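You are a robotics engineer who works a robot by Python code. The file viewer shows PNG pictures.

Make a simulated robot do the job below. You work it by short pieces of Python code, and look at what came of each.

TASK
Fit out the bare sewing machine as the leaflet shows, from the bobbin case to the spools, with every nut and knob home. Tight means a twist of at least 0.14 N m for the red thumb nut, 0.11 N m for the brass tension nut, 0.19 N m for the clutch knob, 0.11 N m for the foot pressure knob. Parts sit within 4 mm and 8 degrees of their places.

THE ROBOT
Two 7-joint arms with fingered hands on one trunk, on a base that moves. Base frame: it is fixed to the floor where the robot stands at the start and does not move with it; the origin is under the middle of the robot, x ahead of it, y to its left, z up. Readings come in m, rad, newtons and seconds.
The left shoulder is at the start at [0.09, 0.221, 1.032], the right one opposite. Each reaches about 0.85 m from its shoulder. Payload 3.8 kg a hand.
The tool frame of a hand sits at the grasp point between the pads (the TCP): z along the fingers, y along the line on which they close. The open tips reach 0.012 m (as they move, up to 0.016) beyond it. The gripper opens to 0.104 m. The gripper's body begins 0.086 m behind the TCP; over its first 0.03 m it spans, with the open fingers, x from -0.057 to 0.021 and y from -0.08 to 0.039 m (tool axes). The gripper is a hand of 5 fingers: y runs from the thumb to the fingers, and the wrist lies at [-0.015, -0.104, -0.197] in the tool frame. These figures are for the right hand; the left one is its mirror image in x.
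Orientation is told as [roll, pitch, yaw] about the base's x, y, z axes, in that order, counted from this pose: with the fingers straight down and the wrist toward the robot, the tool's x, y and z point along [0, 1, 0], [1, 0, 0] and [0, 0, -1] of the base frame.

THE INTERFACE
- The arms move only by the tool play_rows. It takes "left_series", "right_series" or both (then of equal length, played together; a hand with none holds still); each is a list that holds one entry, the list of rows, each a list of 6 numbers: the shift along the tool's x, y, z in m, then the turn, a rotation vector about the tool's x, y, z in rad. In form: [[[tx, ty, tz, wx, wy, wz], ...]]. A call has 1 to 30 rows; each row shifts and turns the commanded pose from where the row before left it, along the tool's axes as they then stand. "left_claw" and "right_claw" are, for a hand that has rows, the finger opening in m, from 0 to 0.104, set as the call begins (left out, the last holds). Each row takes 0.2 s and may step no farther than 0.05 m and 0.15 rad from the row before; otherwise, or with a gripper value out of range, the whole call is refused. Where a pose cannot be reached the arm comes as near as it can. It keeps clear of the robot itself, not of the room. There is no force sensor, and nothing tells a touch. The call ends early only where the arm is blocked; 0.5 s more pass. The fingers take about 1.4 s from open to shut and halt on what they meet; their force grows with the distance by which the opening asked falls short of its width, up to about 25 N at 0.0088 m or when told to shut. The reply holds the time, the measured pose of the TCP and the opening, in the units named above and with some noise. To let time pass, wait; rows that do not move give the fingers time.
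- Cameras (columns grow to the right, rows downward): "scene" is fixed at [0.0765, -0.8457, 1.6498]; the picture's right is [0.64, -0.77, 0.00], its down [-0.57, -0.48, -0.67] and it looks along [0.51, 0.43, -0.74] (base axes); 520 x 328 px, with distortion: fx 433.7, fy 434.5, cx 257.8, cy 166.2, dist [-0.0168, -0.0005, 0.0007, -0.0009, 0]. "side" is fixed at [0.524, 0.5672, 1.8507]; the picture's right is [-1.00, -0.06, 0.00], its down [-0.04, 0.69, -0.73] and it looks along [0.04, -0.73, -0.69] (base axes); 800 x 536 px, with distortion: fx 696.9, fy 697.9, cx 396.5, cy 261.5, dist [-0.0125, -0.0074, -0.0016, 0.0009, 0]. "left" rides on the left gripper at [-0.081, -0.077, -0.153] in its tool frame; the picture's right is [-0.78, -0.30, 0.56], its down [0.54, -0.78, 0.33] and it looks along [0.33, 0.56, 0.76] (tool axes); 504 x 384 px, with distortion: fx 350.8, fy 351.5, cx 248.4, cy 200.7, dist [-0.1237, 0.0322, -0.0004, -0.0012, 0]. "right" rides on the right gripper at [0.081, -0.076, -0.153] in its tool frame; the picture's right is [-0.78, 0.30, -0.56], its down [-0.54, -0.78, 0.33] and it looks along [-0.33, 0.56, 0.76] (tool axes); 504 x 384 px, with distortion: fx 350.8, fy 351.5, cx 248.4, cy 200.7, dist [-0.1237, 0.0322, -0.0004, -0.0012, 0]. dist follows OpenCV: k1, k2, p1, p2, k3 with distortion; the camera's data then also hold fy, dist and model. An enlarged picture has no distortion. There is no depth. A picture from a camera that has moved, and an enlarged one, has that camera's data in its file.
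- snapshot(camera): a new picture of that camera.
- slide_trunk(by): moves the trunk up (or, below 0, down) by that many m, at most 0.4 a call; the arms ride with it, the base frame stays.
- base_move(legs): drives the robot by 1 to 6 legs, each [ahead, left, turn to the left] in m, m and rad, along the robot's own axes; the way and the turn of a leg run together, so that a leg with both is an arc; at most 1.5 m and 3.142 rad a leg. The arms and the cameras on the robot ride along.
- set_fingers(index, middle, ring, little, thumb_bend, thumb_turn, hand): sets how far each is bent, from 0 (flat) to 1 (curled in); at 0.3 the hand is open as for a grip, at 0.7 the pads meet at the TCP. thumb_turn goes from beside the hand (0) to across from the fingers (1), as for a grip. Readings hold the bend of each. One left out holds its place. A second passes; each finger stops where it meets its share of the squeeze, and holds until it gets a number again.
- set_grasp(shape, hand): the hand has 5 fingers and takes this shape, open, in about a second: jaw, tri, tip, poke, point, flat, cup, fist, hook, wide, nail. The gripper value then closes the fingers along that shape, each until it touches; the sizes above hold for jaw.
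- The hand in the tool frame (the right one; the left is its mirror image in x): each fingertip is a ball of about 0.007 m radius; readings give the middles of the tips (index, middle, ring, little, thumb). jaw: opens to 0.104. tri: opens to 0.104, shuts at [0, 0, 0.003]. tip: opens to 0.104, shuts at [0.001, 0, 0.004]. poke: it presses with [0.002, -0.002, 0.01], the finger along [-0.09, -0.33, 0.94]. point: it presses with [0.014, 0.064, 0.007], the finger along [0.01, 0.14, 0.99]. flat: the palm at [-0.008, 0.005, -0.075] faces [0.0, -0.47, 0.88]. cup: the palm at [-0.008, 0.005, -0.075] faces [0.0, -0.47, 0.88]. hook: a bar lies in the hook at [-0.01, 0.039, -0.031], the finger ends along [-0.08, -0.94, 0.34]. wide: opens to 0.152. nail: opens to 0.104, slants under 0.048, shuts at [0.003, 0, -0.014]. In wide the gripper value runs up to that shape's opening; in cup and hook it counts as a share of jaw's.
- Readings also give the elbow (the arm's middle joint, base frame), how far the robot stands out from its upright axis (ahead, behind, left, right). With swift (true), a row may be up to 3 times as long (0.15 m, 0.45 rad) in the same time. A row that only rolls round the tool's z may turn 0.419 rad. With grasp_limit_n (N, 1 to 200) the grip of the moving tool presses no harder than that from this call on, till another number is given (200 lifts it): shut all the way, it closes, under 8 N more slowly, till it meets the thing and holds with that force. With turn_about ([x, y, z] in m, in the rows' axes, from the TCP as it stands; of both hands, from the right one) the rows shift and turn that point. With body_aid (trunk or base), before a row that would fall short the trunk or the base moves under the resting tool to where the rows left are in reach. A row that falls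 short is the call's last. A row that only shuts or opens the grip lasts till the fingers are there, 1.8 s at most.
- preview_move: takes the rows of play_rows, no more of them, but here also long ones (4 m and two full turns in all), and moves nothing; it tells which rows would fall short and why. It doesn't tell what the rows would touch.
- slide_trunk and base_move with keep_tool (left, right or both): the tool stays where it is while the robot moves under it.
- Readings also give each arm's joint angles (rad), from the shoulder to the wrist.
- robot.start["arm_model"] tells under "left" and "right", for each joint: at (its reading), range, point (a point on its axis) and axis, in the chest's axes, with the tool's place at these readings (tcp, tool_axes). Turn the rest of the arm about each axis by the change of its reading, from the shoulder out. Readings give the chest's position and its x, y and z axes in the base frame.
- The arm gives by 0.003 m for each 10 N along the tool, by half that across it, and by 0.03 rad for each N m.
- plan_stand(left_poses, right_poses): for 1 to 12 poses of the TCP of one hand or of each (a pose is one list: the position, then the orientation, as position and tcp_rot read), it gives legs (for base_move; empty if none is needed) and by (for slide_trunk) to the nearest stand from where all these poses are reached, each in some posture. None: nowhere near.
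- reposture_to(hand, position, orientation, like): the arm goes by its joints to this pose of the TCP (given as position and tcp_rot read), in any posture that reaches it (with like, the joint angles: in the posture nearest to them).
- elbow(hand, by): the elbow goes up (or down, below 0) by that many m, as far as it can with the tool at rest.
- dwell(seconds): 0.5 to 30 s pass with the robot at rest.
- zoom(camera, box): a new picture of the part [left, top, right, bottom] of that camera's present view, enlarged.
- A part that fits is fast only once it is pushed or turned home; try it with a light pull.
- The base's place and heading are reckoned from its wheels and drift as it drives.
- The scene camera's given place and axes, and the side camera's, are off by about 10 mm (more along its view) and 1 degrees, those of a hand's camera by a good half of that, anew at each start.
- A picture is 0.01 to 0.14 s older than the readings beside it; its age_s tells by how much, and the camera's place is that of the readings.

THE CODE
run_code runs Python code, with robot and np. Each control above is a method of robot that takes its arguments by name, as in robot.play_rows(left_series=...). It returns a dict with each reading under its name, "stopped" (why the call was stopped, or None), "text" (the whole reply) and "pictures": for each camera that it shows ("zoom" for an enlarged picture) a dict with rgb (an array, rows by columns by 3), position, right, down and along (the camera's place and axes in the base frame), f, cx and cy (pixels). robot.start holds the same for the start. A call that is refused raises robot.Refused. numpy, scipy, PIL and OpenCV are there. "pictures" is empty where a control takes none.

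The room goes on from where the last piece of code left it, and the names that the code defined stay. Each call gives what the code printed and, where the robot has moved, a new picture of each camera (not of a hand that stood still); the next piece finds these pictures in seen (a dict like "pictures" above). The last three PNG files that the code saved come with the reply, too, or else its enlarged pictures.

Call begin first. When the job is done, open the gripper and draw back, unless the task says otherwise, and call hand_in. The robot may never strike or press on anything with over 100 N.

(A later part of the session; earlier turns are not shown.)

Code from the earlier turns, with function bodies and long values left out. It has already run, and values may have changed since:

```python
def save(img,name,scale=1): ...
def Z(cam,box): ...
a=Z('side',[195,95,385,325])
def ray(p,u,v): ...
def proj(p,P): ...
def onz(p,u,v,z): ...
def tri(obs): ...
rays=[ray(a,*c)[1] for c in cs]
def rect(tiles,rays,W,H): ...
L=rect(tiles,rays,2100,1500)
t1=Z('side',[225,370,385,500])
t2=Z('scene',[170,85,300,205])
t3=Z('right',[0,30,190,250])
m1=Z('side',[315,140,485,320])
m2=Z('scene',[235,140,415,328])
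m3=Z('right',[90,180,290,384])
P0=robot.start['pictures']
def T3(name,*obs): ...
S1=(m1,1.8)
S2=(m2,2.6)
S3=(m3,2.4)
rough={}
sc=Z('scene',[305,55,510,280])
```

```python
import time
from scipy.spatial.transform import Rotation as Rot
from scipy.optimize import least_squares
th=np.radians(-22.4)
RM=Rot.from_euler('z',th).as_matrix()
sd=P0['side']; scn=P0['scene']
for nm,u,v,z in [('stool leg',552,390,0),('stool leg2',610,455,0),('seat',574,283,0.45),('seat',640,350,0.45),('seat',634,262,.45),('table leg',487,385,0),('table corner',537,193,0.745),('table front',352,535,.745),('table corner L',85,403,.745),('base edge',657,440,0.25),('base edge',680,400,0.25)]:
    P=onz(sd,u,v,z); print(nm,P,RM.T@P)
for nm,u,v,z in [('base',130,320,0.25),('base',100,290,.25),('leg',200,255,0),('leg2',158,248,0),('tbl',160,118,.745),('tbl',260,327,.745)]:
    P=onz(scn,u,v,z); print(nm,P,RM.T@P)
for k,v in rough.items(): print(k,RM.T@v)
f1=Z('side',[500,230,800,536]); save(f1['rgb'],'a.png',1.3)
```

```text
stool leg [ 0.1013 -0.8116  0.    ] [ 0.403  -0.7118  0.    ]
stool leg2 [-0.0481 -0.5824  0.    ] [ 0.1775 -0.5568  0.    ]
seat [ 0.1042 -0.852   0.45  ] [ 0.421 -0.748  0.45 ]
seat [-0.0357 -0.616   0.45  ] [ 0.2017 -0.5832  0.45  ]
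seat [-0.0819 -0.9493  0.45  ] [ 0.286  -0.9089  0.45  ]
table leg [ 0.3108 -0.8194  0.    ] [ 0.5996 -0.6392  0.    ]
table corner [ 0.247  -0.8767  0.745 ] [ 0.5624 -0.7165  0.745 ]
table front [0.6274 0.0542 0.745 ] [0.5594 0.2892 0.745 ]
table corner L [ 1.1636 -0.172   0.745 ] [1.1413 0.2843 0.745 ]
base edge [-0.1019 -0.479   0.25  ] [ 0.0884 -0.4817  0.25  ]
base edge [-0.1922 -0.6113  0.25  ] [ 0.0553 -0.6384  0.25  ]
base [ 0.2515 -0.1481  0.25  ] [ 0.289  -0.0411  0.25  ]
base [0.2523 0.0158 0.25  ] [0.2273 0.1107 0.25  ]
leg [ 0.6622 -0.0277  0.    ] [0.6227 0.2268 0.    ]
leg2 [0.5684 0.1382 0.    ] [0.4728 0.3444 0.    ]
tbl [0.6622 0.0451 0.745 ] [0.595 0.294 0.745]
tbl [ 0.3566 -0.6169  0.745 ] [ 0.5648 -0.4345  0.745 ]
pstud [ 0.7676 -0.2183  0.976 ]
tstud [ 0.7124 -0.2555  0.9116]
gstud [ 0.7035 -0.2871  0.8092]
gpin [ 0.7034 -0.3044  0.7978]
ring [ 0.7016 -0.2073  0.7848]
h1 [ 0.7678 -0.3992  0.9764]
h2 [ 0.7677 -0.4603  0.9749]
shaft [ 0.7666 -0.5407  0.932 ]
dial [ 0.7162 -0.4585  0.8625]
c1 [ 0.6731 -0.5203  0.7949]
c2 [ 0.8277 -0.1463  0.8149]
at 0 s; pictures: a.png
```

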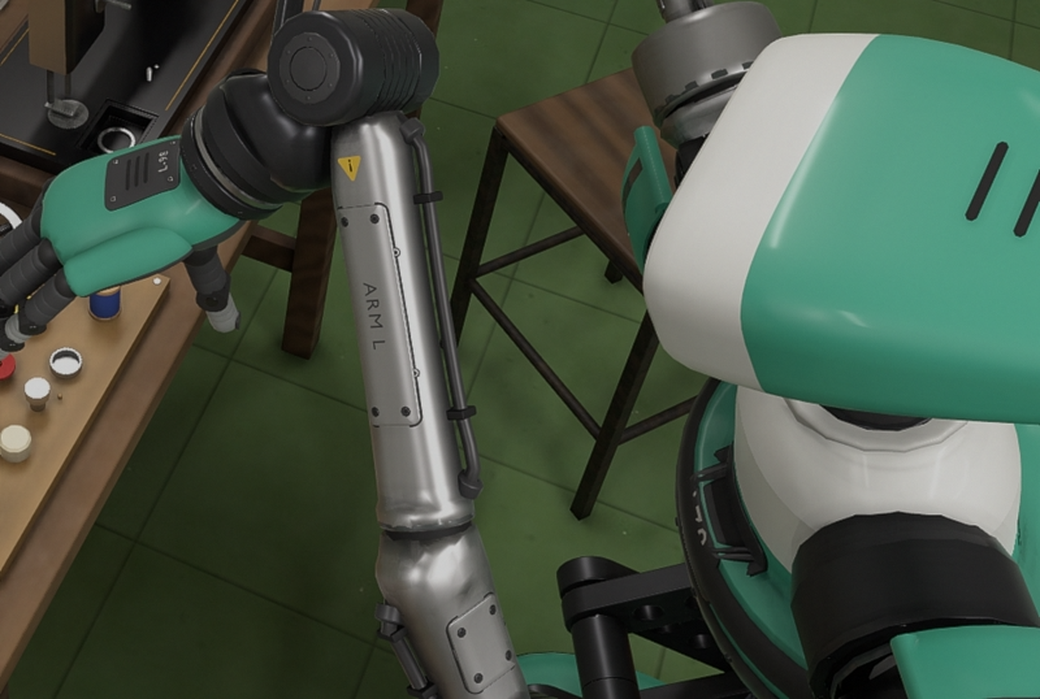

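```python
lib=r'''
import numpy as np, cv2
from PIL import Image
from scipy.spatial.transform import Rotation as Rot
from scipy.optimize import least_squares
R0=np.array([[0,1,0],[1,0,0],[0,0,-1.]]).T
def rpy2R(r): return Rot.from_euler('xyz',r).as_matrix()@R0
def R2rpy(R): return Rot.from_matrix(R@R0.T).as_euler('xyz')
def rv(v): return Rot.from_rotvec(v).as_matrix()
def lg(R): return Rot.from_matrix(R).as_rotvec()
def Rx(d): return rv([np.radians(d),0,0])
def Ry(d): return rv([0,np.radians(d),0])
def Rz(d): return rv([0,0,np.radians(d)])
AM=robot.start['arm_model']
def _rod(a,t):
    K=np.array([[0,-a[2],a[1]],[a[2],0,-a[0]],[-a[1],a[0],0]])
    return np.eye(3)+np.sin(t)*K+(1-np.cos(t))*K@K
_AM={}
for h in ('left','right'):
    m=AM[h]; ax=np.array(m['axis']); ax/=np.linalg.norm(ax,axis=1)[:,None]
    _AM[h]=(np.array(m['at']),np.array(m['point']),ax,np.array(m['tcp']),Rot.from_matrix(np.array(m['tool_axes']).T).as_matrix(),np.array(m['range']))
def fk(h,q,pts=False):
    at,pt,ax,tcp,TA,rg=_AM[h]
    R=np.eye(3);t=np.zeros(3);P=[];A=[]
    for i in range(7):
        P.append(R@pt[i]+t);A.append(R@ax[i])
        Ri=_rod(ax[i],q[i]-at[i]); ti=pt[i]-Ri@pt[i]
        t=R@ti+t;R=R@Ri
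    p=R@tcp+t
    if pts: return p,R@TA,np.array(P),np.array(A)
    return p,R@TA
def ik(h,p,R,q0,margin=0.03,it=60):
    rg=_AM[h][5]; q=np.clip(np.array(q0,float),rg[:,0]+margin,rg[:,1]-margin)
    for k in range(it):
        pp,RR,P,A=fk(h,q,True)
        e=np.r_[p-pp,0.3*lg(R@RR.T)]
        n=np.linalg.norm(e)
        if n<1e-4: break
        J=np.vstack([np.cross(A,pp-P).T,0.3*A.T])
        W=np.ones(7)
        for _ in range(2):
            Jw=J*W
            dq=W*(Jw.T@np.linalg.solve(Jw@Jw.T+(1e-4+0.02*n*n)*np.eye(6),e))
            hit=((q>=rg[:,1]-margin-1e-6)&(dq>0))|((q<=rg[:,0]+margin+1e-6)&(dq<0))
            if not hit.any(): break
            W[hit]=0
        s=np.abs(dq).max()
        if s>0.4: dq*=0.4/s
        q=np.clip(q+dq,rg[:,0]+margin,rg[:,1]-margin)
    return q,n
def iks(h,p,R,n=12,seed=0,margin=0.05):
    rs=np.random.RandomState(seed); rg=_AM[h][5]; out=[]
    for k in range(n):
        q0=rg[:,0]+(rg[:,1]-rg[:,0])*(0.15+0.7*rs.rand(7))
        q,e=ik(h,p,R,q0,margin)
        if e<1e-3: out.append(q)
    return out
def marg(h,q):
    rg=_AM[h][5]; return np.minimum(q-rg[:,0],rg[:,1]-q).min()
'''
open('lib1.py','w').write(lib); exec(lib)
st=robot.start
Cp=np.array(st['chest position']); CR=np.array(st['chest axes']).T
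p,R=fk('right',st['right_joint angles']); print(Cp+CR@p, R2rpy(CR@R))
tests={
'ring0':([.70,-.207,.79],R0),
'ring-90':([.70,-.207,.79],Rz(-90)@R0),
'ring+90':([.70,-.207,.79],Rz(90)@R0),
'press0':([.768,-.218,.99],R0),
'press60':([.768,-.218,.99],Rz(60)@R0),
'press-60':([.768,-.218,.99],Rz(-60)@R0),
'spool':([.768,-.46,1.06],R0),
'tens0':([.71,-.255,.91],Ry(-90)@R0),
'tens+90':([.71,-.255,.91],Rx(90)@Ry(-90)@R0),
'tens-90':([.71,-.255,.91],Rx(-90)@Ry(-90)@R0),
'tens180':([.71,-.255,.91],Rx(180)@Ry(-90)@R0),
'wheel0':([.767,-.56,.93],Rx(90)@R0),
'wheel45':([.767,-.56,.93],Ry(45)@Rx(90)@R0),
'wheel90':([.767,-.56,.93],Ry(90)@Rx(90)@R0),
'wheel-45':([.767,-.56,.93],Ry(-45)@Rx(90)@R0),
'trayfar':([.83,.17,.77],Rz(40)@R0),
'trayfar0':([.83,.17,.77],R0),
'traynear':([.63,-.09,.77],R0),
}
t0=time.time()
for Xb,Yb in [(0.0,-0.1),(0.1,-0.1),(0.17,-0.12)]:
    print(Xb,Yb)
    for h in ('right','left'):
        s=''
        for k,(p,R) in tests.items():
            pc=CR.T@(np.array(p)-[Xb,Yb,0]-Cp); qs=iks(h,pc,CR.T@R,6)
            s+=f' {k}:'+(f'{max(marg(h,q) for q in qs):.2f}' if qs else '--')
        print(h,s)
print(time.time()-t0)
```

```text
[ 0.431  -0.4075  1.2461] [ 0.0008  0.0022 -0.0012]
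0.0 -0.1
right  ring0:0.74 ring-90:-- ring+90:-- press0:0.52 press60:-- press-60:-- spool:-- tens0:0.75 tens+90:0.12 tens-90:0.74 tens180:0.71 wheel0:-- wheel45:-- wheel90:-- wheel-45:-- trayfar:-- trayfar0:-- traynear:0.61
left  ring0:0.20 ring-90:-- ring+90:-- press0:-- press60:-- press-60:-- spool:-- tens0:0.14 tens+90:0.57 tens-90:-- tens180:0.17 wheel0:-- wheel45:-- wheel90:-- wheel-45:-- trayfar:-- trayfar0:-- traynear:0.64
0.1 -0.1
right  ring0:0.64 ring-90:0.10 ring+90:0.72 press0:0.67 press60:0.42 press-60:0.33 spool:0.29 tens0:0.56 tens+90:0.08 tens-90:0.34 tens180:0.31 wheel0:-- wheel45:-- wheel90:-- wheel-45:-- trayfar:-- trayfar0:-- traynear:0.59
left  ring0:0.39 ring-90:0.50 ring+90:-- press0:0.22 press60:-- press-60:0.24 spool:-- tens0:0.33 tens+90:0.64 tens-90:-- tens180:0.25 wheel0:-- wheel45:-- wheel90:-- wheel-45:-- trayfar:0.64 trayfar0:0.73 traynear:0.55
0.17 -0.12
right  ring0:0.41 ring-90:0.17 ring+90:0.67 press0:0.54 press60:0.05 press-60:0.20 spool:0.36 tens0:0.36 tens+90:0.06 tens-90:0.09 tens180:0.08 wheel0:0.12 wheel45:0.47 wheel90:-- wheel-45:-- trayfar:-- trayfar0:-- traynear:0.41
left  ring0:0.56 ring-90:0.64 ring+90:-- press0:0.46 press60:-- press-60:-- spool:-- tens0:0.44 tens+90:0.46 tens-90:-- tens180:0.27 wheel0:-- wheel45:-- wheel90:-- wheel-45:-- trayfar:0.64 trayfar0:0.66 traynear:0.28
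20.499062538146973
at 0 s; pictures: none, as the robot has not moved
```

```python
r=robot.base_move(legs=[[0,0,th],[0.15,-0.07,0]])
print(r['text'])
```

```text
time_s: 3.5
left_position: [0.6322, -0.2859, 1.187]
left_tcp_rot: [0.0, 0.001, -0.382]
left_grip_width: 0.1035
left_shape: jaw
left_bend: [0.3, 0.3, 0.3, 0.3, 0.3, 0.97]
left_fingertips: [[-0.0063, 0.0579, 0.0032], [0.011, 0.0593, 0.0031], [0.0284, 0.0604, -0.0001], [0.0432, 0.0574, -0.0182], [0.0006, -0.0592, 0.0021]]
left_joint angles: [2.246, 0.286, -0.972, 1.358, 1.187, -2.011, 0.913]
left_elbow: [0.5423, 0.0068, 1.1565]
right_position: [0.3638, -0.6646, 1.2451]
right_tcp_rot: [0.001, 0.003, -0.382]
right_grip_width: 0.1038
right_shape: jaw
right_bend: [0.3, 0.3, 0.3, 0.3, 0.3, 0.97]
right_fingertips: [[0.0058, 0.0583, 0.0032], [-0.011, 0.0587, 0.0041], [-0.0279, 0.0585, -0.0004], [-0.0429, 0.0578, -0.0195], [-0.0001, -0.0592, 0.0014]]
right_joint angles: [2.775, 1.133, -1.391, 1.384, 1.611, -2.011, 0.272]
right_elbow: [0.1006, -0.6297, 1.1532]
trunk travel left (down, up): [-0.125, 0.331]
robot x, y, heading: [0.11, -0.1244, -0.384]
stands out: [0.618, 0.366, 0.358, 0.534]
chest position: [0.1627, -0.1442, 1.0422]
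chest axes: [[0.8895, -0.3586, -0.2831], [0.374, 0.9274, 0.0004], [0.2624, -0.1062, 0.9591]]
at 3 s; pictures: scene, right, left, side
```

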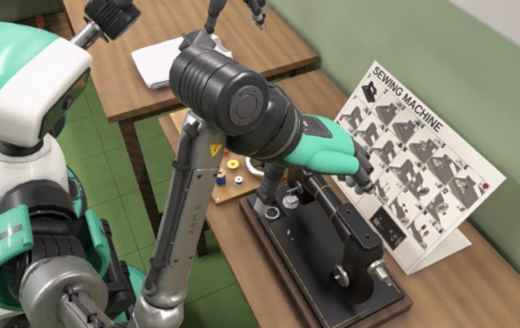

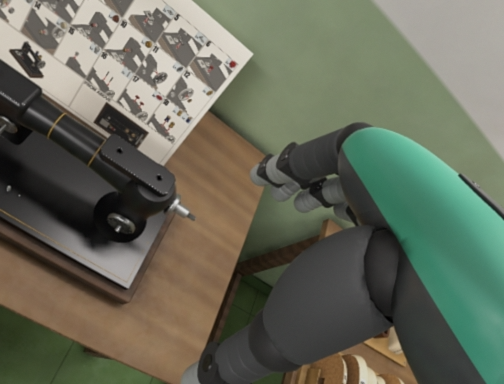

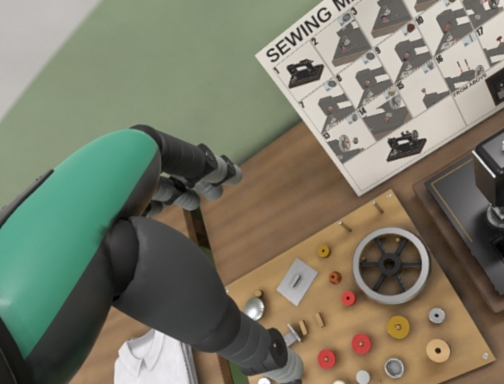

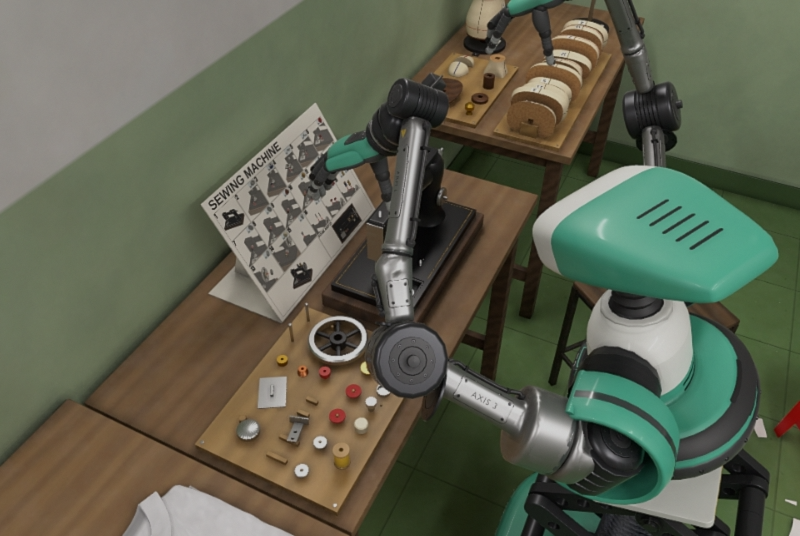

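```python
lib=r'''
class G: pass
def Hm(p,R):
    T=np.eye(4);T[:3,:3]=R;T[:3,3]=p;return T
def inv(T):
    R=T[:3,:3].T; return Hm(-R@T[:3,3],R)
def ap(T,p): return np.asarray(p,float)@T[:3,:3].T+T[:3,3]
def upd(r):
    if 'right_position' in r: G.r=r
    return r
def poseB(h,r=None):
    r=r or G.r
    return Hm(r[h+'_position'],rpy2R(r[h+'_tcp_rot']))
def pose(h,r=None): return G.W@poseB(h,r)
def chest():
    return G.W@Hm(G.r['chest position'],Rot.from_matrix(np.array(G.r['chest axes']).T).as_matrix())
def show(h,T=None):
    T=pose(h) if T is None else T
    return f"{h} p={np.round(T[:3,3],4)} rpy={np.round(np.degrees(R2rpy(T[:3,:3])),1)} w={G.r[h+'_grip_width']} q={np.round(G.r[h+'_joint angles'],2)}"
def camT(p):
    R=np.array([p['right'],p['down'],p['along']],float).T
    return Hm(p['position'],Rot.from_matrix(R).as_matrix())
'''
open('lib2.py','w').write(lib); exec(lib)
G.W=Hm([0,0,0],RM.T); upd(r)
A=[];Cs=[]
for i in range(8):
    r=robot.snapshot(camera='right')
    if i==0: print(r.keys(), r['text'])
    Cs.append(camT(r['pictures']['right']))
    print(r['pictures']['right']['position'], r['pictures']['right']['along'], r.get('right_position'), r.get('right_tcp_rot'))
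for i in range(6):
    r=robot.dwell(seconds=0.5); upd(r); print(r['right_position'],r['right_tcp_rot'],r['right_grip_width'],r['right_joint angles'],r['right_fingertips'][0],r['robot x, y, heading'])
print(show('right'),show('left'))
```

```text
dict_keys(['stopped', 'text', 'taken', 'pictures']) taken
[ 0.3211 -0.5591  1.3997] [ 0.3889 -0.5159 -0.7633] None None
[ 0.3211 -0.5591  1.3997] [ 0.3889 -0.5159 -0.7633] None None
[ 0.3211 -0.5591  1.3997] [ 0.3889 -0.5159 -0.7633] None None
[ 0.3211 -0.5591  1.3997] [ 0.3889 -0.5159 -0.7633] None None
[ 0.3211 -0.5591  1.3997] [ 0.3889 -0.5159 -0.7633] None None
[ 0.3211 -0.5591  1.3997] [ 0.3889 -0.5159 -0.7633] None None
[ 0.3211 -0.5591  1.3997] [ 0.3889 -0.5159 -0.7633] None None
[ 0.3211 -0.5591  1.3997] [ 0.3889 -0.5159 -0.7633] None None
[0.362, -0.6629, 1.2457] [0.001, 0.003, -0.382] 0.1038 [2.775, 1.133, -1.391, 1.384, 1.611, -2.011, 0.272] [0.0058, 0.0583, 0.0032] [0.1098, -0.1243, -0.384]
[0.3618, -0.6628, 1.2458] [0.001, 0.003, -0.382] 0.1038 [2.775, 1.133, -1.391, 1.384, 1.611, -2.011, 0.272] [0.0058, 0.0583, 0.0032] [0.1098, -0.1242, -0.384]
[0.3618, -0.6628, 1.2458] [0.001, 0.003, -0.382] 0.1038 [2.775, 1.133, -1.391, 1.384, 1.611, -2.011, 0.272] [0.0058, 0.0583, 0.0032] [0.1098, -0.1242, -0.384]
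[0.3618, -0.6628, 1.2458] [0.001, 0.003, -0.382] 0.1038 [2.775, 1.133, -1.391, 1.384, 1.611, -2.011, 0.272] [0.0058, 0.0583, 0.0032] [0.1098, -0.1242, -0.384]
[0.3618, -0.6627, 1.2458] [0.001, 0.003, -0.382] 0.1038 [2.775, 1.133, -1.391, 1.384, 1.611, -2.011, 0.272] [0.0058, 0.0583, 0.0032] [0.1098, -0.1242, -0.384]
[0.3618, -0.6627, 1.2458] [0.001, 0.003, -0.382] 0.1038 [2.775, 1.133, -1.391, 1.384, 1.611, -2.011, 0.272] [0.0058, 0.0583, 0.0032] [0.1098, -0.1242, -0.384]
right p=[ 0.587  -0.4748  1.2458] rpy=[0.1 0.2 0.5] w=0.1038 q=[ 2.78  1.13 -1.39  1.38  1.61 -2.01  0.27] left p=[ 0.6935 -0.023   1.1865] rpy=[0.  0.1 0.5] w=0.1035 q=[ 2.25  0.29 -0.97  1.36  1.19 -2.01  0.91]
at 7 s; pictures: scene, side
```

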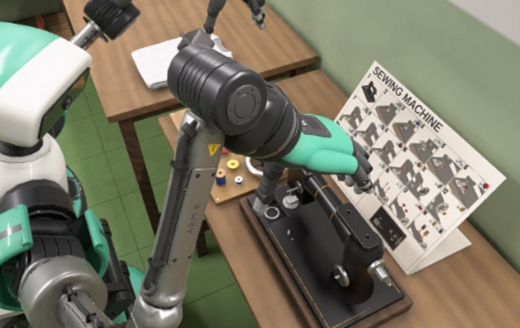

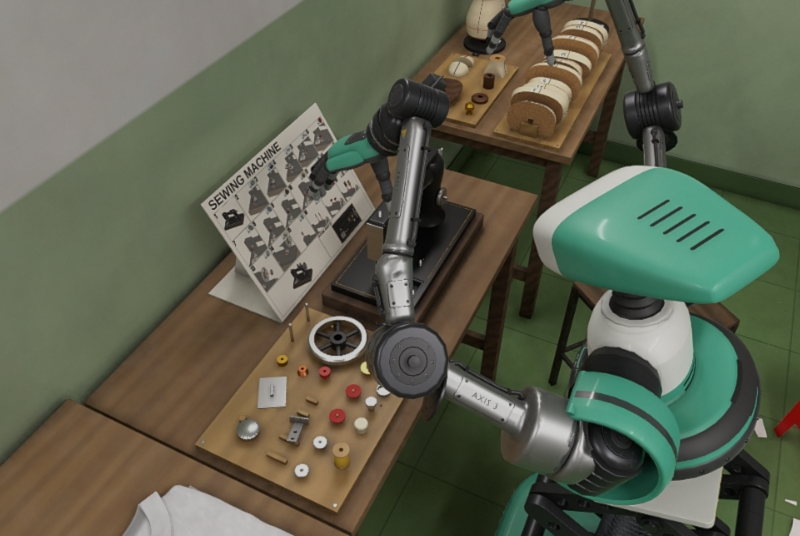

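```python
lib=r'''
def interp(A,B,ds=0.03,da=0.12,nmin=1):
    d=np.linalg.norm(B[:3,3]-A[:3,3]); w=lg(A[:3,:3].T@B[:3,:3])
    n=max(nmin,int(np.ceil(d/ds-1e-9)),int(np.ceil(np.linalg.norm(w)/da-1e-9)))
    return [Hm(A[:3,3]+(B[:3,3]-A[:3,3])*k/n,A[:3,:3]@rv(w*k/n)) for k in range(1,n+1)]
def torows(A,Ts):
    rows=[]
    for B in Ts:
        D=inv(A)@B; rows.append([float(x) for x in np.r_[D[:3,3],lg(D[:3,:3])]]); A=B
    return rows
def cmd(h): return G.W@G.cmd[h]
def sync(h): G.cmd[h]=poseB(h)
def play(h,Ts,claw=None,quiet=False,**kw):
    r=None
    for i in range(0,len(Ts),30):
        part=Ts[i:i+30]
        a={h+'_series':[torows(cmd(h),part)]}
        if claw is not None and i==0: a[h+'_claw']=float(claw)
        r=upd(robot.play_rows(**a,**kw))
        G.cmd[h]=inv(G.W)@part[-1]
        G.log.append((h,G.cmd[h].copy(),{k:v for k,v in r.items() if k not in('pictures','text')},camT(r['pictures'][h]) if h in r['pictures'] else None))
        if r['stopped']:
            print('STOPPED',r['stopped']); sync(h); print(show(h)); raise RuntimeError('stopped')
    return r
def path(h,*Ts,ds=0.03,da=0.12,nmin=1):
    A=cmd(h);out=[]
    for B in Ts: out+=interp(A,B,ds,da,nmin);A=B
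    return out
def go(h,*Ts,ds=0.03,da=0.12,claw=None,nmin=1,**kw):
    return play(h,path(h,*Ts,ds=ds,da=da,nmin=nmin),claw,**kw)
def P(x,y,z,r=0,p=0,w=0): return Hm([x,y,z],rpy2R(np.radians([r,p,w])))
def sh(T,d): 
    T=T.copy();T[:3,3]+=d;return T
def err(h):
    A=cmd(h);B=pose(h)
    return np.round((B[:3,3]-A[:3,3])*1000,1),np.round(np.degrees(lg(B[:3,:3]@A[:3,:3].T)),2)
def prev(h,*Ts,start=None):
    A=cmd(h)
    r=robot.preview_move(**{h+'_series':[torows(A,Ts)]})
    return r['text']
def fkpose(h,r=None):
    r=r or G.r
    C=Hm(r['chest position'],Rot.from_matrix(np.array(r['chest axes']).T).as_matrix())
    return C@Hm(*fk(h,r[h+'_joint angles']))
def d6(A,B):
    D=inv(A)@B; return np.round(np.r_[D[:3,3]*1000,np.degrees(lg(D[:3,:3]))],2)
'''
open('lib3.py','w').write(lib); exec(lib)
G.cmd={};G.log=[]
sync('left');sync('right')
print(inv(poseB('right'))@Cs[-1])
print(inv(poseB('right',st))@camT(st['pictures']['right']))
print(prev('left',P(.62,.15,1.12,0,-10,0)))
r=go('left',P(.62,.15,1.12,0,-10,0)); print(show('left'),err('left')); print(inv(poseB('left'))@camT(r['pictures']['left']), d6(poseB('left'),fkpose('left')))
r=go('right',P(.62,-.35,1.12,0,-15,0)); print(show('right'),err('right')); print(inv(poseB('right'))@camT(r['pictures']['right']), d6(poseB('right'),fkpose('right')))
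print(r['pictures'].keys(), r['chest position'])
```

```text
[[-0.7771 -0.5331 -0.3345  0.0811]
 [ 0.2944 -0.7777  0.5555 -0.0768]
 [-0.5563  0.3332  0.7613 -0.1536]
 [ 0.      0.      0.      1.    ]]
[[-0.7768 -0.5343 -0.3333  0.082 ]
 [ 0.297  -0.7776  0.5542 -0.0755]
 [-0.5552  0.3315  0.7628 -0.1537]
 [ 0.      0.      0.      1.    ]]
every row is in reach
left fingertips at the last pose, as now bent (base frame): [[0.68, -0.126, 1.127], [0.688, -0.11, 1.127], [0.695, -0.095, 1.131], [0.695, -0.079, 1.149], [0.576, -0.076, 1.108]]
left p=[0.6199 0.1484 1.1212] rpy=[  0.1 -10.    0.2] w=0.1035 q=[ 2.24  1.13 -1.09  2.11  1.46 -1.74  0.92] (array([-0.1, -1.6,  1.2]), array([ 0.11, -0.03,  0.19]))
Traceback (most recent call last):
  File "code11", line 54, in <module>
    r=go('left',P(.62,.15,1.12,0,-10,0)); print(show('left'),err('left')); print(inv(poseB('left'))@camT(r['pictures']['left']), d6(poseB('left'),fkpose('left')))
                                                                                                         ~~~~~~~~~~~~~^^^^^^^^
KeyError: 'left'
at 9 s; pictures: scene, left, side
```

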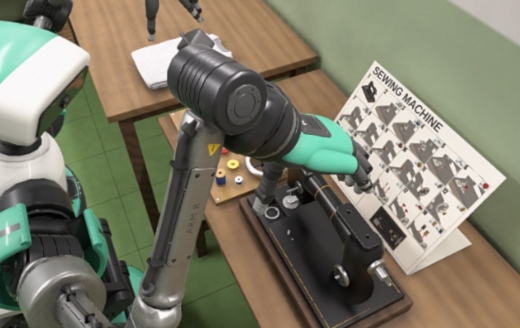

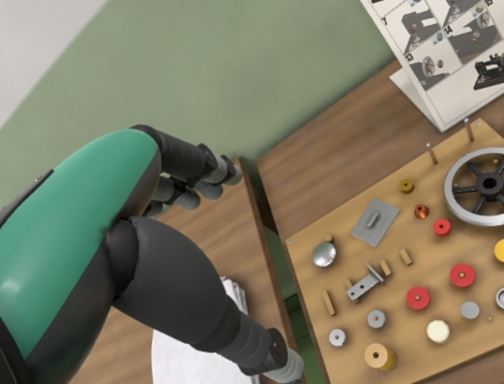

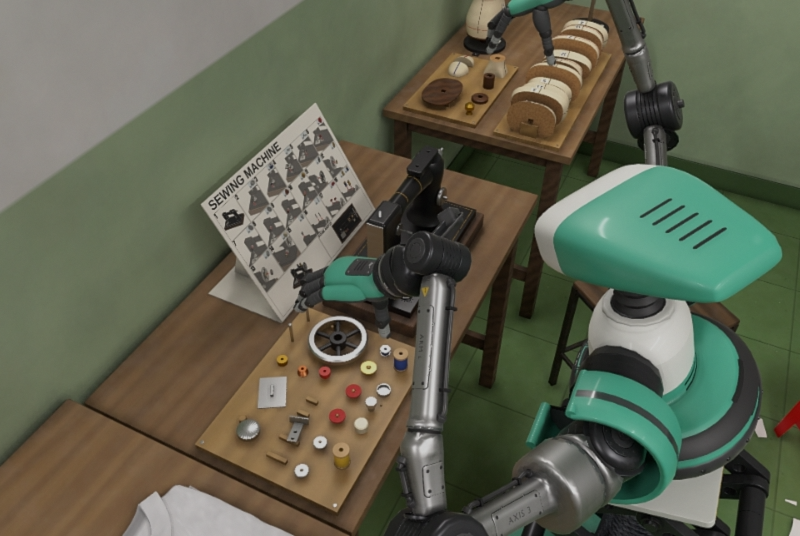

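```python
lib=r'''
def snap(c):
    p=robot.snapshot(camera=c)['pictures'][c]; p['cam']=c; p['W']=G.W.copy(); return p
def zoomc(c,u,v,k):
    Wd,Ht={'left':(504,384),'right':(504,384),'side':(800,536),'scene':(520,328)}[c]
    w,h=Wd/k/2,Ht/k/2
    u=min(max(u,w),Wd-w);v=min(max(v,h),Ht-h)
    p=robot.zoom(camera=c,box=[int(round(x)) for x in (u-w,v-h,u+w,v+h)])['pictures']['zoom']; p['cam']=c; p['W']=G.W.copy()
    return p
'''
open('lib4.py','w').write(lib); exec(lib)
LC=np.array([[0.974,-0.4721,1.0093],[0.8037,-0.8628,1.0051],[0.6644,-0.7972,0.7388],[0.8326,-0.4032,0.7497]])
print(LC@RM)
MN={'right':inv(poseB('right',st))@camT(st['pictures']['right']),'left':inv(poseB('left',st))@camT(st['pictures']['left'])}
CAL=[]
def calshot(h):
    robot.dwell(seconds=0.5)
    r=upd(robot.dwell(seconds=0.5))
    s=snap(h); zs=[]
    for a_,b_ in [(.2,.3),(.5,.3),(.8,.3),(.2,.7),(.5,.7),(.8,.7)]:
        X=(LC[0]*(1-a_)+LC[1]*a_)*(1-b_)+(LC[3]*(1-a_)+LC[2]*a_)*b_
        u,v=proj(s,X)[0]
        if (X-s['position'])@s['along']<0.1: continue
        uu=u if h=='right' else 504-u
        if 10<uu<494 and 10<v<374 and not(uu>270 and v>130): zs.append(zoomc(h,u,v,3.5))
    CAL.append(dict(h=h,cmd=G.cmd[h].copy(),rd=poseB(h),fk=fkpose(h),cam=camT(s),s=s,zs=zs))
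    c=CAL[-1]
    print(len(zs),'cmd->rd',d6(c['cmd'],c['rd']),'cmd->cam',d6(c['cmd'],c['cam']@inv(MN[h])),'fk->cam',d6(c['fk'],c['cam']@inv(MN[h])))
t0=time.time()
PR=[P(.62,-.35,1.12,0,-15,0),P(.70,-.42,1.12,0,-35,0),P(.70,-.33,1.10,20,-35,10),P(.72,-.45,1.10,-15,-40,-10),P(.68,-.3,1.10,0,-20,30),P(.70,-.45,1.10,0,-25,35),P(.68,-.35,1.10,0,-30,-35),P(.68,-.25,1.08,-30,-50,0),P(.68,-.4,1.08,30,-50,0)]
print(prev('right',*PR))
```

```text
[[ 1.0804 -0.0653  1.0093]
 [ 1.0718 -0.4914  1.0051]
 [ 0.9181 -0.4839  0.7388]
 [ 0.9234 -0.0555  0.7497]]
right hand would fall short: row 9 (row 9: joint 4 at its end (1 is at the shoulder); short by 0.125 m and 0.873 rad; another posture of the arm reaches the last pose; with body_aid the robot looks for a place from which the rows are in reach)
right fingertips at the last pose, as now bent (base frame): [[0.513, -0.638, 1.125], [0.515, -0.654, 1.12], [0.512, -0.671, 1.117], [0.496, -0.688, 1.121], [0.443, -0.615, 1.034]]
at 9 s; pictures: scene, side
```

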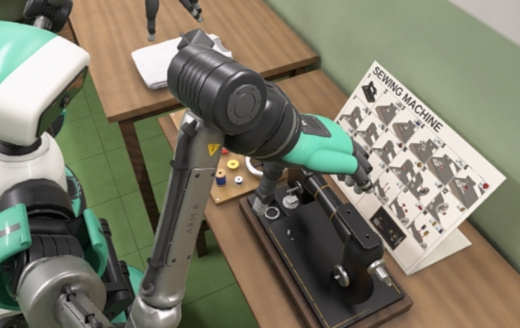

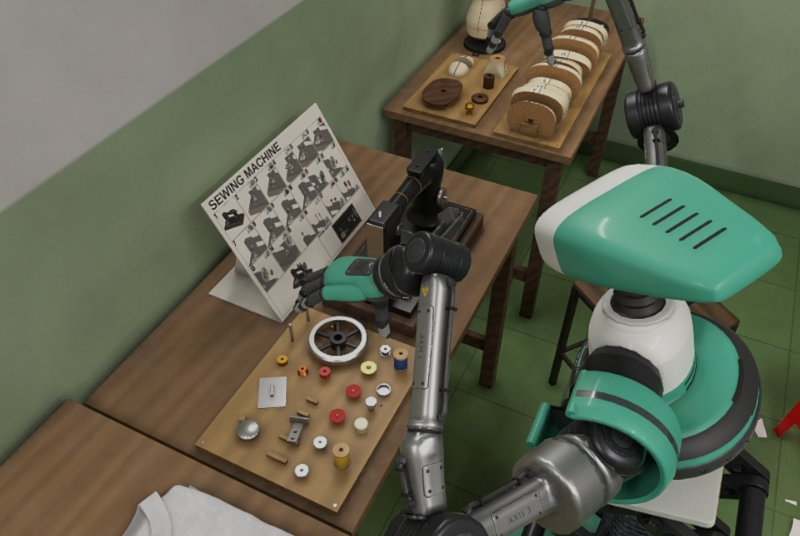

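```python
t0=time.time()
for T in PR[:8]:
    go('right',T); calshot('right')
print(time.time()-t0, G.r['chest position'])
save(np.vstack([np.hstack([c['s']['rgb'] for c in CAL[i:i+4]]) for i in (0,4)]),'a.png',0.8)
```

```text
6 cmd->rd [-1.85 -1.6   1.23  0.1  -0.07 -0.16] cmd->cam [-2.01 -3.28  1.55  0.05 -0.13 -0.08] fk->cam [-1.21 -0.35  0.75 -0.09  0.03  0.17]
4 cmd->rd [-0.58 -1.72  1.11 -0.01 -0.38  0.05] cmd->cam [-0.92 -3.29  0.25 -0.05 -0.42  0.08] fk->cam [ 0.17 -0.83  0.1  -0.04 -0.08  0.03]
5 cmd->rd [-0.1   0.07 -0.64 -0.23 -0.52  0.1 ] cmd->cam [ 0.14 -0.29 -0.81 -0.39 -0.39  0.  ] fk->cam [ 0.84  1.29  0.88 -0.14  0.01 -0.1 ]
1 cmd->rd [ 0.82 -1.28 -0.53 -0.05  0.29 -0.01] cmd->cam [ 0.34 -2.71 -0.54 -0.05  0.26  0.02] fk->cam [ 0.17 -0.23  0.07 -0.12 -0.    0.02]
4 cmd->rd [-0.57  0.96  0.77 -0.05 -0.21  0.25] cmd->cam [ 0.22 -0.72  1.18 -0.16 -0.25  0.17] fk->cam [ 1.22 -1.05  2.06 -0.02 -0.   -0.03]
6 cmd->rd [ 0.47  0.9  -0.46  0.02  0.   -0.  ] cmd->cam [-0.07  0.75 -1.6  -0.13 -0.26  0.05] fk->cam [ 0.24 -0.03 -0.79 -0.12 -0.11 -0.  ]
2 cmd->rd [-0.66  1.47  1.31 -0.14  0.11  0.31] cmd->cam [ 0.4   0.08  0.62 -0.11 -0.08  0.22] fk->cam [ 1.34 -0.79  0.81 -0.06  0.02  0.02]
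3 cmd->rd [ 0.33  0.09  0.47 -0.18 -0.1   0.07] cmd->cam [-1.28  0.65  0.15 -0.18 -0.14 -0.05] fk->cam [-1.41 -0.14  0.77 -0.09 -0.11 -0.09]
53.09936332702637 [0.1624, -0.143, 1.0416]
at 32 s; pictures: scene, right, side, a.png
```

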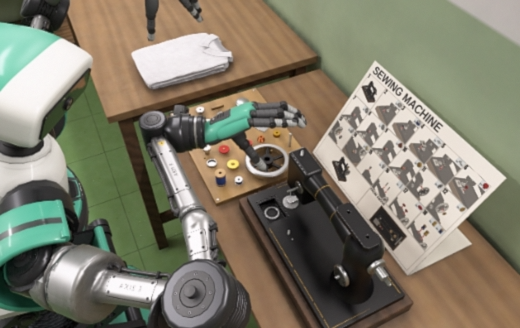

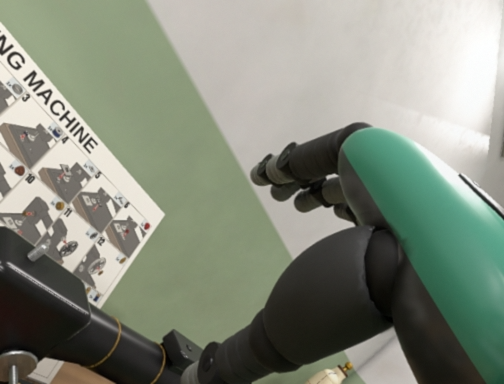

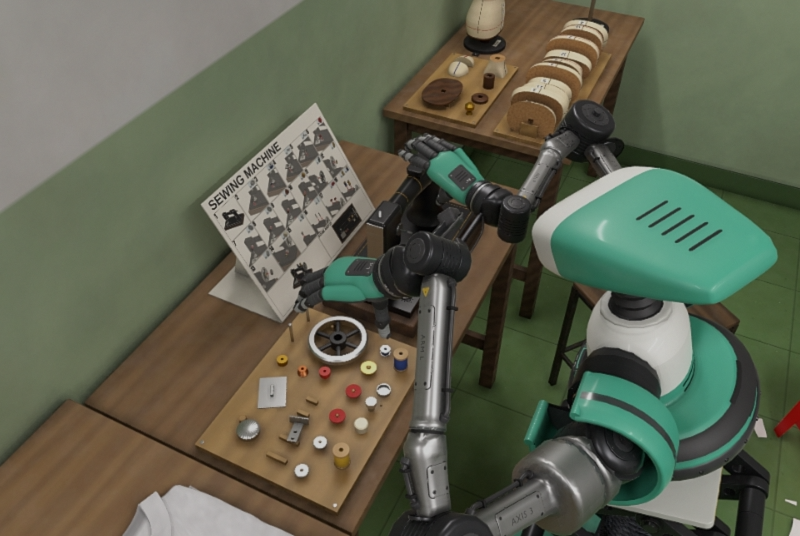

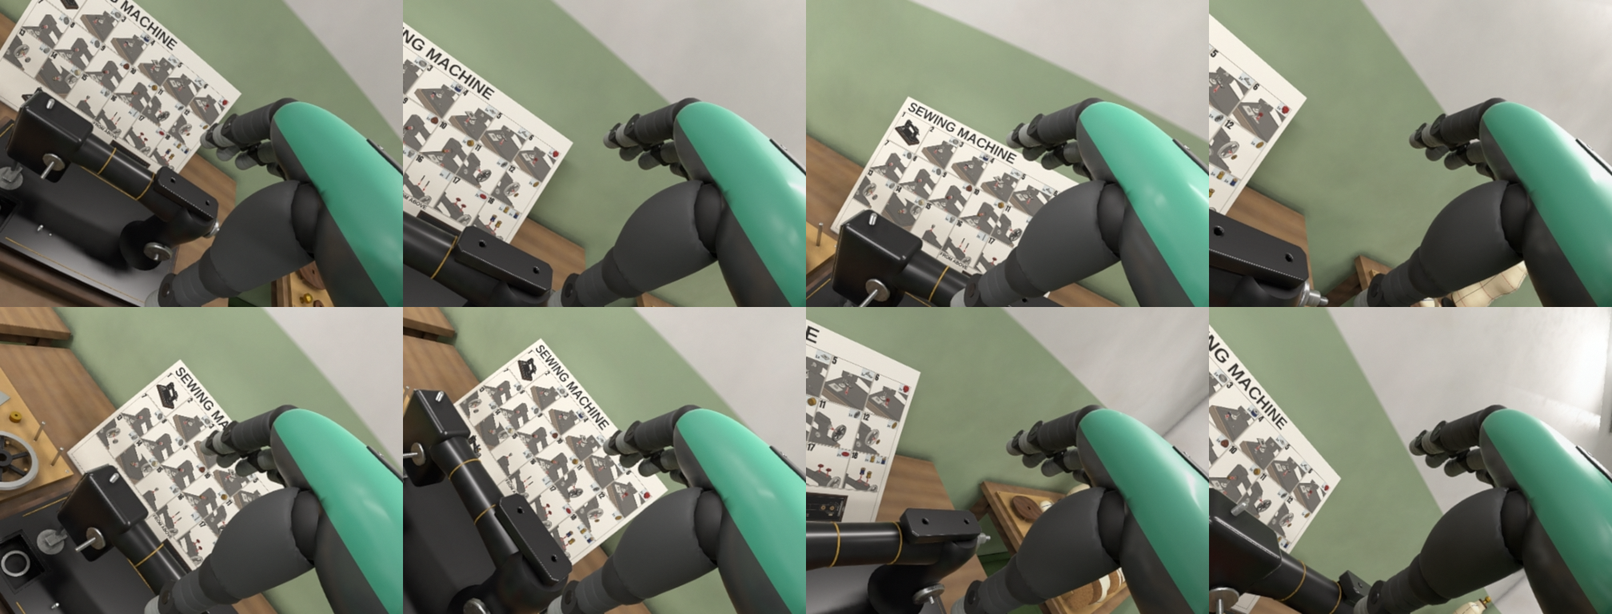

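```python
go('right',P(.62,-.40,1.12,0,-20,10))
PARK={'right':P(.52,-.56,1.10,0,-20,10),'left':P(.55,.32,1.10,0,-20,-10)}
go('right',PARK['right'])
PL=[P(.66,-.05,1.12,0,-15,0),P(.70,-.15,1.12,0,-35,0),P(.70,-.1,1.10,-20,-35,-10),P(.72,-.1,1.10,15,-40,10),P(.68,-.1,1.10,0,-20,-30),P(.72,0.05,1.08,0,-25,-40),P(.68,-.15,1.10,0,-25,30),P(.70,0.05,1.05,-25,-30,-20)]
tx=prev('left',*PL);print(tx)
if tx.startswith('every'):
    for T in PL:
        go('left',T); calshot('left')
    save(np.vstack([np.hstack([c['s']['rgb'] for c in CAL[i:i+4]]) for i in (8,12)]),'a.png',0.8)
```

```text
every row is in reach
left fingertips at the last pose, as now bent (base frame): [[0.698, -0.26, 1.079], [0.712, -0.252, 1.073], [0.725, -0.241, 1.07], [0.734, -0.22, 1.078], [0.628, -0.188, 1.019]]
4 cmd->rd [-0.22 -0.9  -1.07 -0.01  0.1  -0.16] cmd->cam [-1.1  -0.09 -2.48  0.06  0.29 -0.21] fk->cam [-0.93  0.41  1.04  0.12  0.14  0.13]
5 cmd->rd [-3.23 -1.04 -1.34 -0.07  0.04 -0.14] cmd->cam [-4.12 -1.19 -2.39  0.07  0.17 -0.07] fk->cam [-0.9  -0.92 -1.03  0.04  0.17 -0.06]
6 cmd->rd [-1.54  0.82 -0.39 -0.07  0.31  0.  ] cmd->cam [-2.09  0.71 -0.27  0.07  0.32 -0.02] fk->cam [-0.42  0.43 -0.74 -0.    0.05  0.05]
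1 cmd->rd [-0.32 -0.56 -1.25  0.03  0.09  0.13] cmd->cam [-1.69 -0.74 -2.97  0.2   0.24  0.1 ] fk->cam [-1.52 -0.56 -1.76 -0.03  0.1  -0.01]
5 cmd->rd [-1.36 -0.95 -0.77  0.29 -0.18 -0.14] cmd->cam [-1.89 -0.38 -1.73  0.21 -0.05 -0.26] fk->cam [-1.11 -0.66 -0.99 -0.02  0.12  0.  ]
6 cmd->rd [-1.82  1.05  1.26  0.19  0.08 -0.06] cmd->cam [-4.51  1.   -0.83  0.16 -0.01 -0.2 ] fk->cam [-1.87 -0.2   0.03  0.04 -0.04 -0.13]
2 cmd->rd [-1.55 -0.57 -1.48  0.13 -0.02  0.03] cmd->cam [-1.6   0.3  -1.91  0.23 -0.03  0.06] fk->cam [-0.82  1.51 -2.02  0.05  0.06 -0.13]
6 cmd->rd [-1.96 -0.26 -1.29  0.01 -0.21 -0.33] cmd->cam [-3.43  0.72 -3.06 -0.06 -0.09 -0.27] fk->cam [-0.65  0.49 -2.47 -0.08  0.14 -0.02]
at 61 s; pictures: scene, right, left, side, a.png
```

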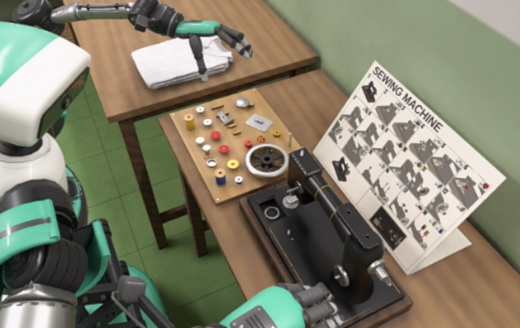

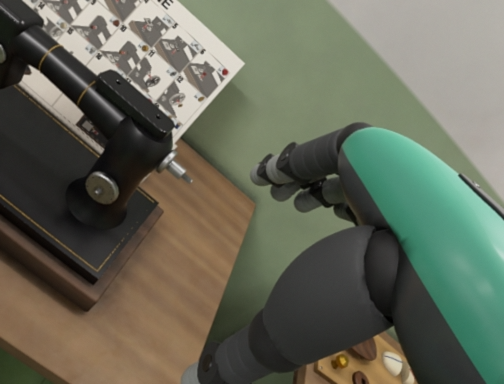

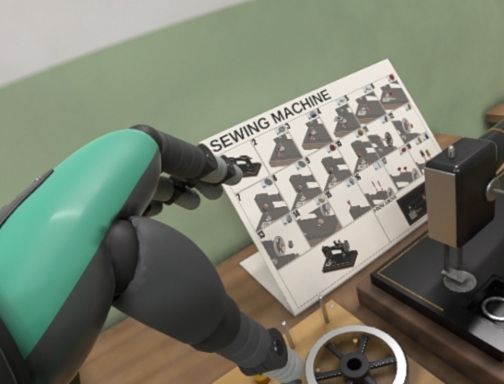

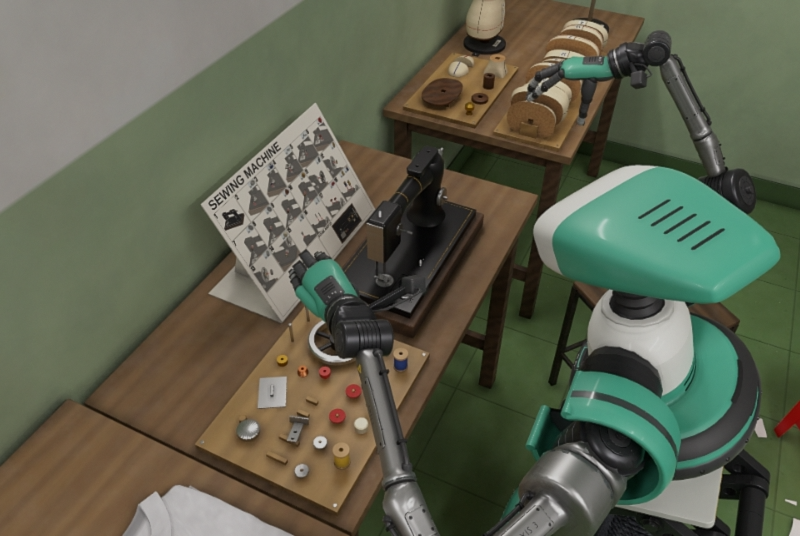

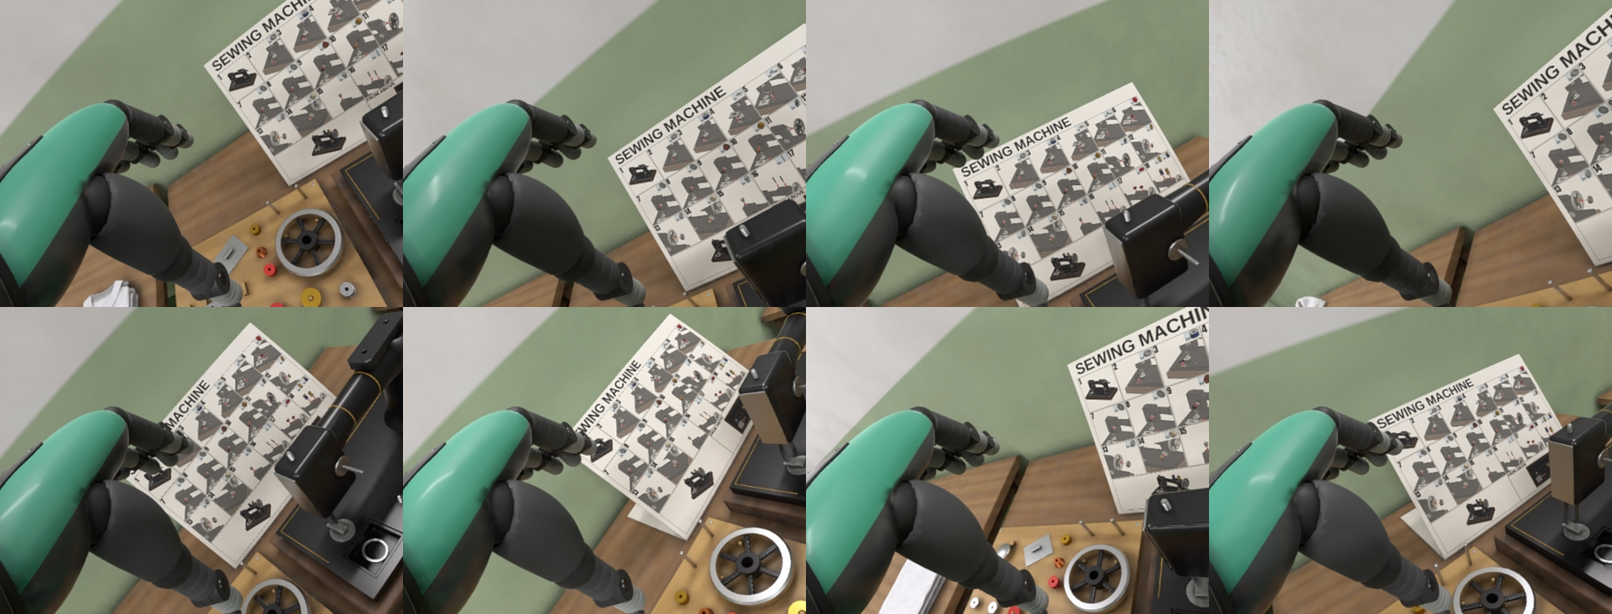

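```python
lib=r'''
TW,TH=1050,750
def norm_img(g):
    g=g.astype(np.float32); m=cv2.GaussianBlur(g,(0,0),12); s=np.sqrt(cv2.GaussianBlur((g-m)**2,(0,0),12)+30)
    return np.clip(128+45*(g-m)/s,0,255).astype(np.uint8)
def setup_tmpl(L):
    G.Tg=cv2.cvtColor(cv2.resize(L,(TW,TH),interpolation=cv2.INTER_AREA),cv2.COLOR_RGB2GRAY)
    G.Tn=norm_img(G.Tg)
    G.sift=cv2.SIFT_create(3000)
    mask=np.zeros((TH,TW),np.uint8);mask[20:-20,20:-20]=255
    mask[cv2.dilate((G.Tg<3).astype(np.uint8),np.ones((31,31),np.uint8))>0]=0
    G.tk,G.td=G.sift.detectAndCompute(G.Tn,mask)
    G.tp=cv2.goodFeaturesToTrack(G.Tn,700,0.03,14,mask=mask)[:,0]
def leafmatch(p,corners,rad=120):
    src=proj(p,corners).astype(np.float32)
    H=cv2.getPerspectiveTransform(src,np.float32([[0,0],[TW,0],[TW,TH],[0,TH]]))
    g=cv2.cvtColor(p['rgb'],cv2.COLOR_RGB2GRAY)
    def warp(H):
        H2=np.array([[2,0,.5],[0,2,.5],[0,0,1.]])@H
        w=cv2.resize(cv2.warpPerspective(g,H2,(2*TW,2*TH),flags=cv2.INTER_CUBIC,borderMode=cv2.BORDER_REPLICATE),(TW,TH),interpolation=cv2.INTER_AREA)
        m=cv2.erode(cv2.warpPerspective(np.full(g.shape,255,np.uint8),H,(TW,TH)),np.ones((25,25),np.uint8))
        return norm_img(w),m
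    w,m=warp(H)
    k,d=G.sift.detectAndCompute(w,m)
    if d is None or len(k)<15: return None
    a=np.float32([x.pt for x in k]);b=np.float32([x.pt for x in G.tk])
    mk=(np.linalg.norm(a[:,None]-b[None],axis=2)<rad).astype(np.uint8)
    ms=cv2.BFMatcher().knnMatch(d,G.td,2,mask=mk)
    ms=[x[0] for x in ms if len(x)==2 and x[0].distance<0.8*x[1].distance]
    if len(ms)<15: return None
    H1,inl=cv2.findHomography(a[[x.queryIdx for x in ms]],b[[x.trainIdx for x in ms]],cv2.RANSAC,2.5)
    if H1 is None or inl.sum()<15: return None
    H=H1@H
    w,m=warp(H)
    pts=G.tp[m[G.tp[:,1].astype(int),G.tp[:,0].astype(int)]>250]
    if len(pts)<8: return None
    q,s,e=cv2.calcOpticalFlowPyrLK(G.Tn,w,pts.reshape(-1,1,2),None,winSize=(21,21),maxLevel=1)
    q=q[:,0];ok=(s[:,0]>0)&(e[:,0]<14)&(np.linalg.norm(q-pts,axis=1)<2.5)
    if ok.sum()<8: return None
    H2,inl=cv2.findHomography(q[ok],pts[ok],cv2.RANSAC,0.6)
    if H2 is None: return None
    i=np.where(ok)[0][inl[:,0]>0]
    if len(i)<8: return None
    im=cv2.perspectiveTransform(q[i].reshape(-1,1,2).astype(np.float64),np.linalg.inv(H))[:,0]
    return pts[i].astype(float),(im-[p['cx'],p['cy']])/p['f']
def v2T(v): return Hm(v[:3],rv(v[3:6]))
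def T2v(T): return np.r_[T[:3,3],lg(T[:3,:3])]
def leaf3d(Lp,uv):
    a=uv[:,0]/TW-.5;b=uv[:,1]/TH-.5; den=1+Lp[9]*a+Lp[10]*b
    a=a/den;b=b/den
    return ap(v2T(Lp[:6]),np.c_[Lp[6]*a+Lp[8]*b,Lp[7]*b,0*a])
'''
open('lib5.py','w').write(lib); exec(lib)
setup_tmpl(L)
t0=time.time()
for c in CAL:
    ms=[leafmatch(z,LC) for z in c['zs']]
    ms=[m for m in ms if m is not None]
    c['uv']=np.vstack([m[0] for m in ms]) if ms else np.zeros((0,2)); c['xy']=np.vstack([m[1] for m in ms]) if ms else np.zeros((0,2))
    print(c['h'],[len(m[0]) for m in ms],end='; ')
print(time.time()-t0)
ex=(LC[1]-LC[0]);ex/=np.linalg.norm(ex);ey=LC[3]-LC[0];ey-=ex*(ex@ey);ey/=np.linalg.norm(ey)
Lp0=np.r_[LC.mean(0),lg(np.c_[ex,ey,np.cross(ex,ey)]),.428,.305,0,0,0]
use=[c for c in CAL if len(c['uv'])>10]
def resid(x,key='cam',split=False):
    out=[]
    for c in use:
        D=v2T(x[11:17] if c['h']=='right' else x[17:23])
        base=c['cam'] if key=='cam' else c[key]@MN[c['h']]
        X=ap(inv(base@D),leaf3d(x[:11],c['uv']))
        out.append(((X[:,:2]/X[:,2:]-c['xy'])*X[:,2:]*1000)/(1 if split else np.sqrt(len(X))))
    return out if split else np.concatenate([o.ravel() for o in out])
for key in ('cam','rd','fk','cmd'):
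    s=least_squares(resid,np.r_[Lp0,np.zeros(12)],args=(key,),x_scale=0.01)
    print(key,np.round([np.sqrt((o**2).mean()) for o in resid(s.x,key,True)],2)); 
    if key=='cam': sol=s; print(s.x[:11],s.x[11:17],s.x[17:])
```

```text
right [176, 196, 167, 117, 143, 110]; right [152, 127, 145, 68]; right [189, 168, 107, 108, 50]; right [60]; right [156, 121, 115, 36]; right [223, 193, 138, 151, 130, 66]; right [122, 82]; right [146, 126, 22]; left [164, 175, 138, 142]; left [161, 161, 140, 107, 110]; left [164, 222, 194, 113, 121, 115]; left [99]; left [202, 196, 139, 127, 146]; left [157, 265, 256, 135, 199, 207]; left [132, 118]; left [186, 295, 245, 134, 205, 195]; 76.2790880203247
cam [0.73 0.37 0.89 0.29 1.11 0.87 0.67 0.49 0.33 0.67 0.39 0.42 0.63 0.72 0.75 0.67]
[ 0.8032 -0.6106  0.8967 -1.288   1.9328 -1.1078  0.4181  0.2988 -0.001  -0.0107  0.0066] [ 0.0043  0.0031  0.0072 -0.0006  0.0073 -0.008 ] [-0.0036  0.0031 -0.0018  0.0016 -0.0015 -0.0025]
rd [0.34 0.15 0.44 0.14 0.44 1.11 0.24 0.19 1.14 0.23 1.05 0.25 0.61 0.93 0.64 0.46]
fk [1.04 0.44 0.79 0.42 0.7  0.24 0.69 1.02 0.95 0.67 0.27 0.3  0.65 0.22 0.61 0.82]
cmd [1.7  2.09 0.83 1.29 0.84 0.96 1.6  1.21 2.31 1.05 1.2  0.6  0.62 0.86 1.71 1.51]
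at 61 s; pictures: none, as the robot has not moved
```

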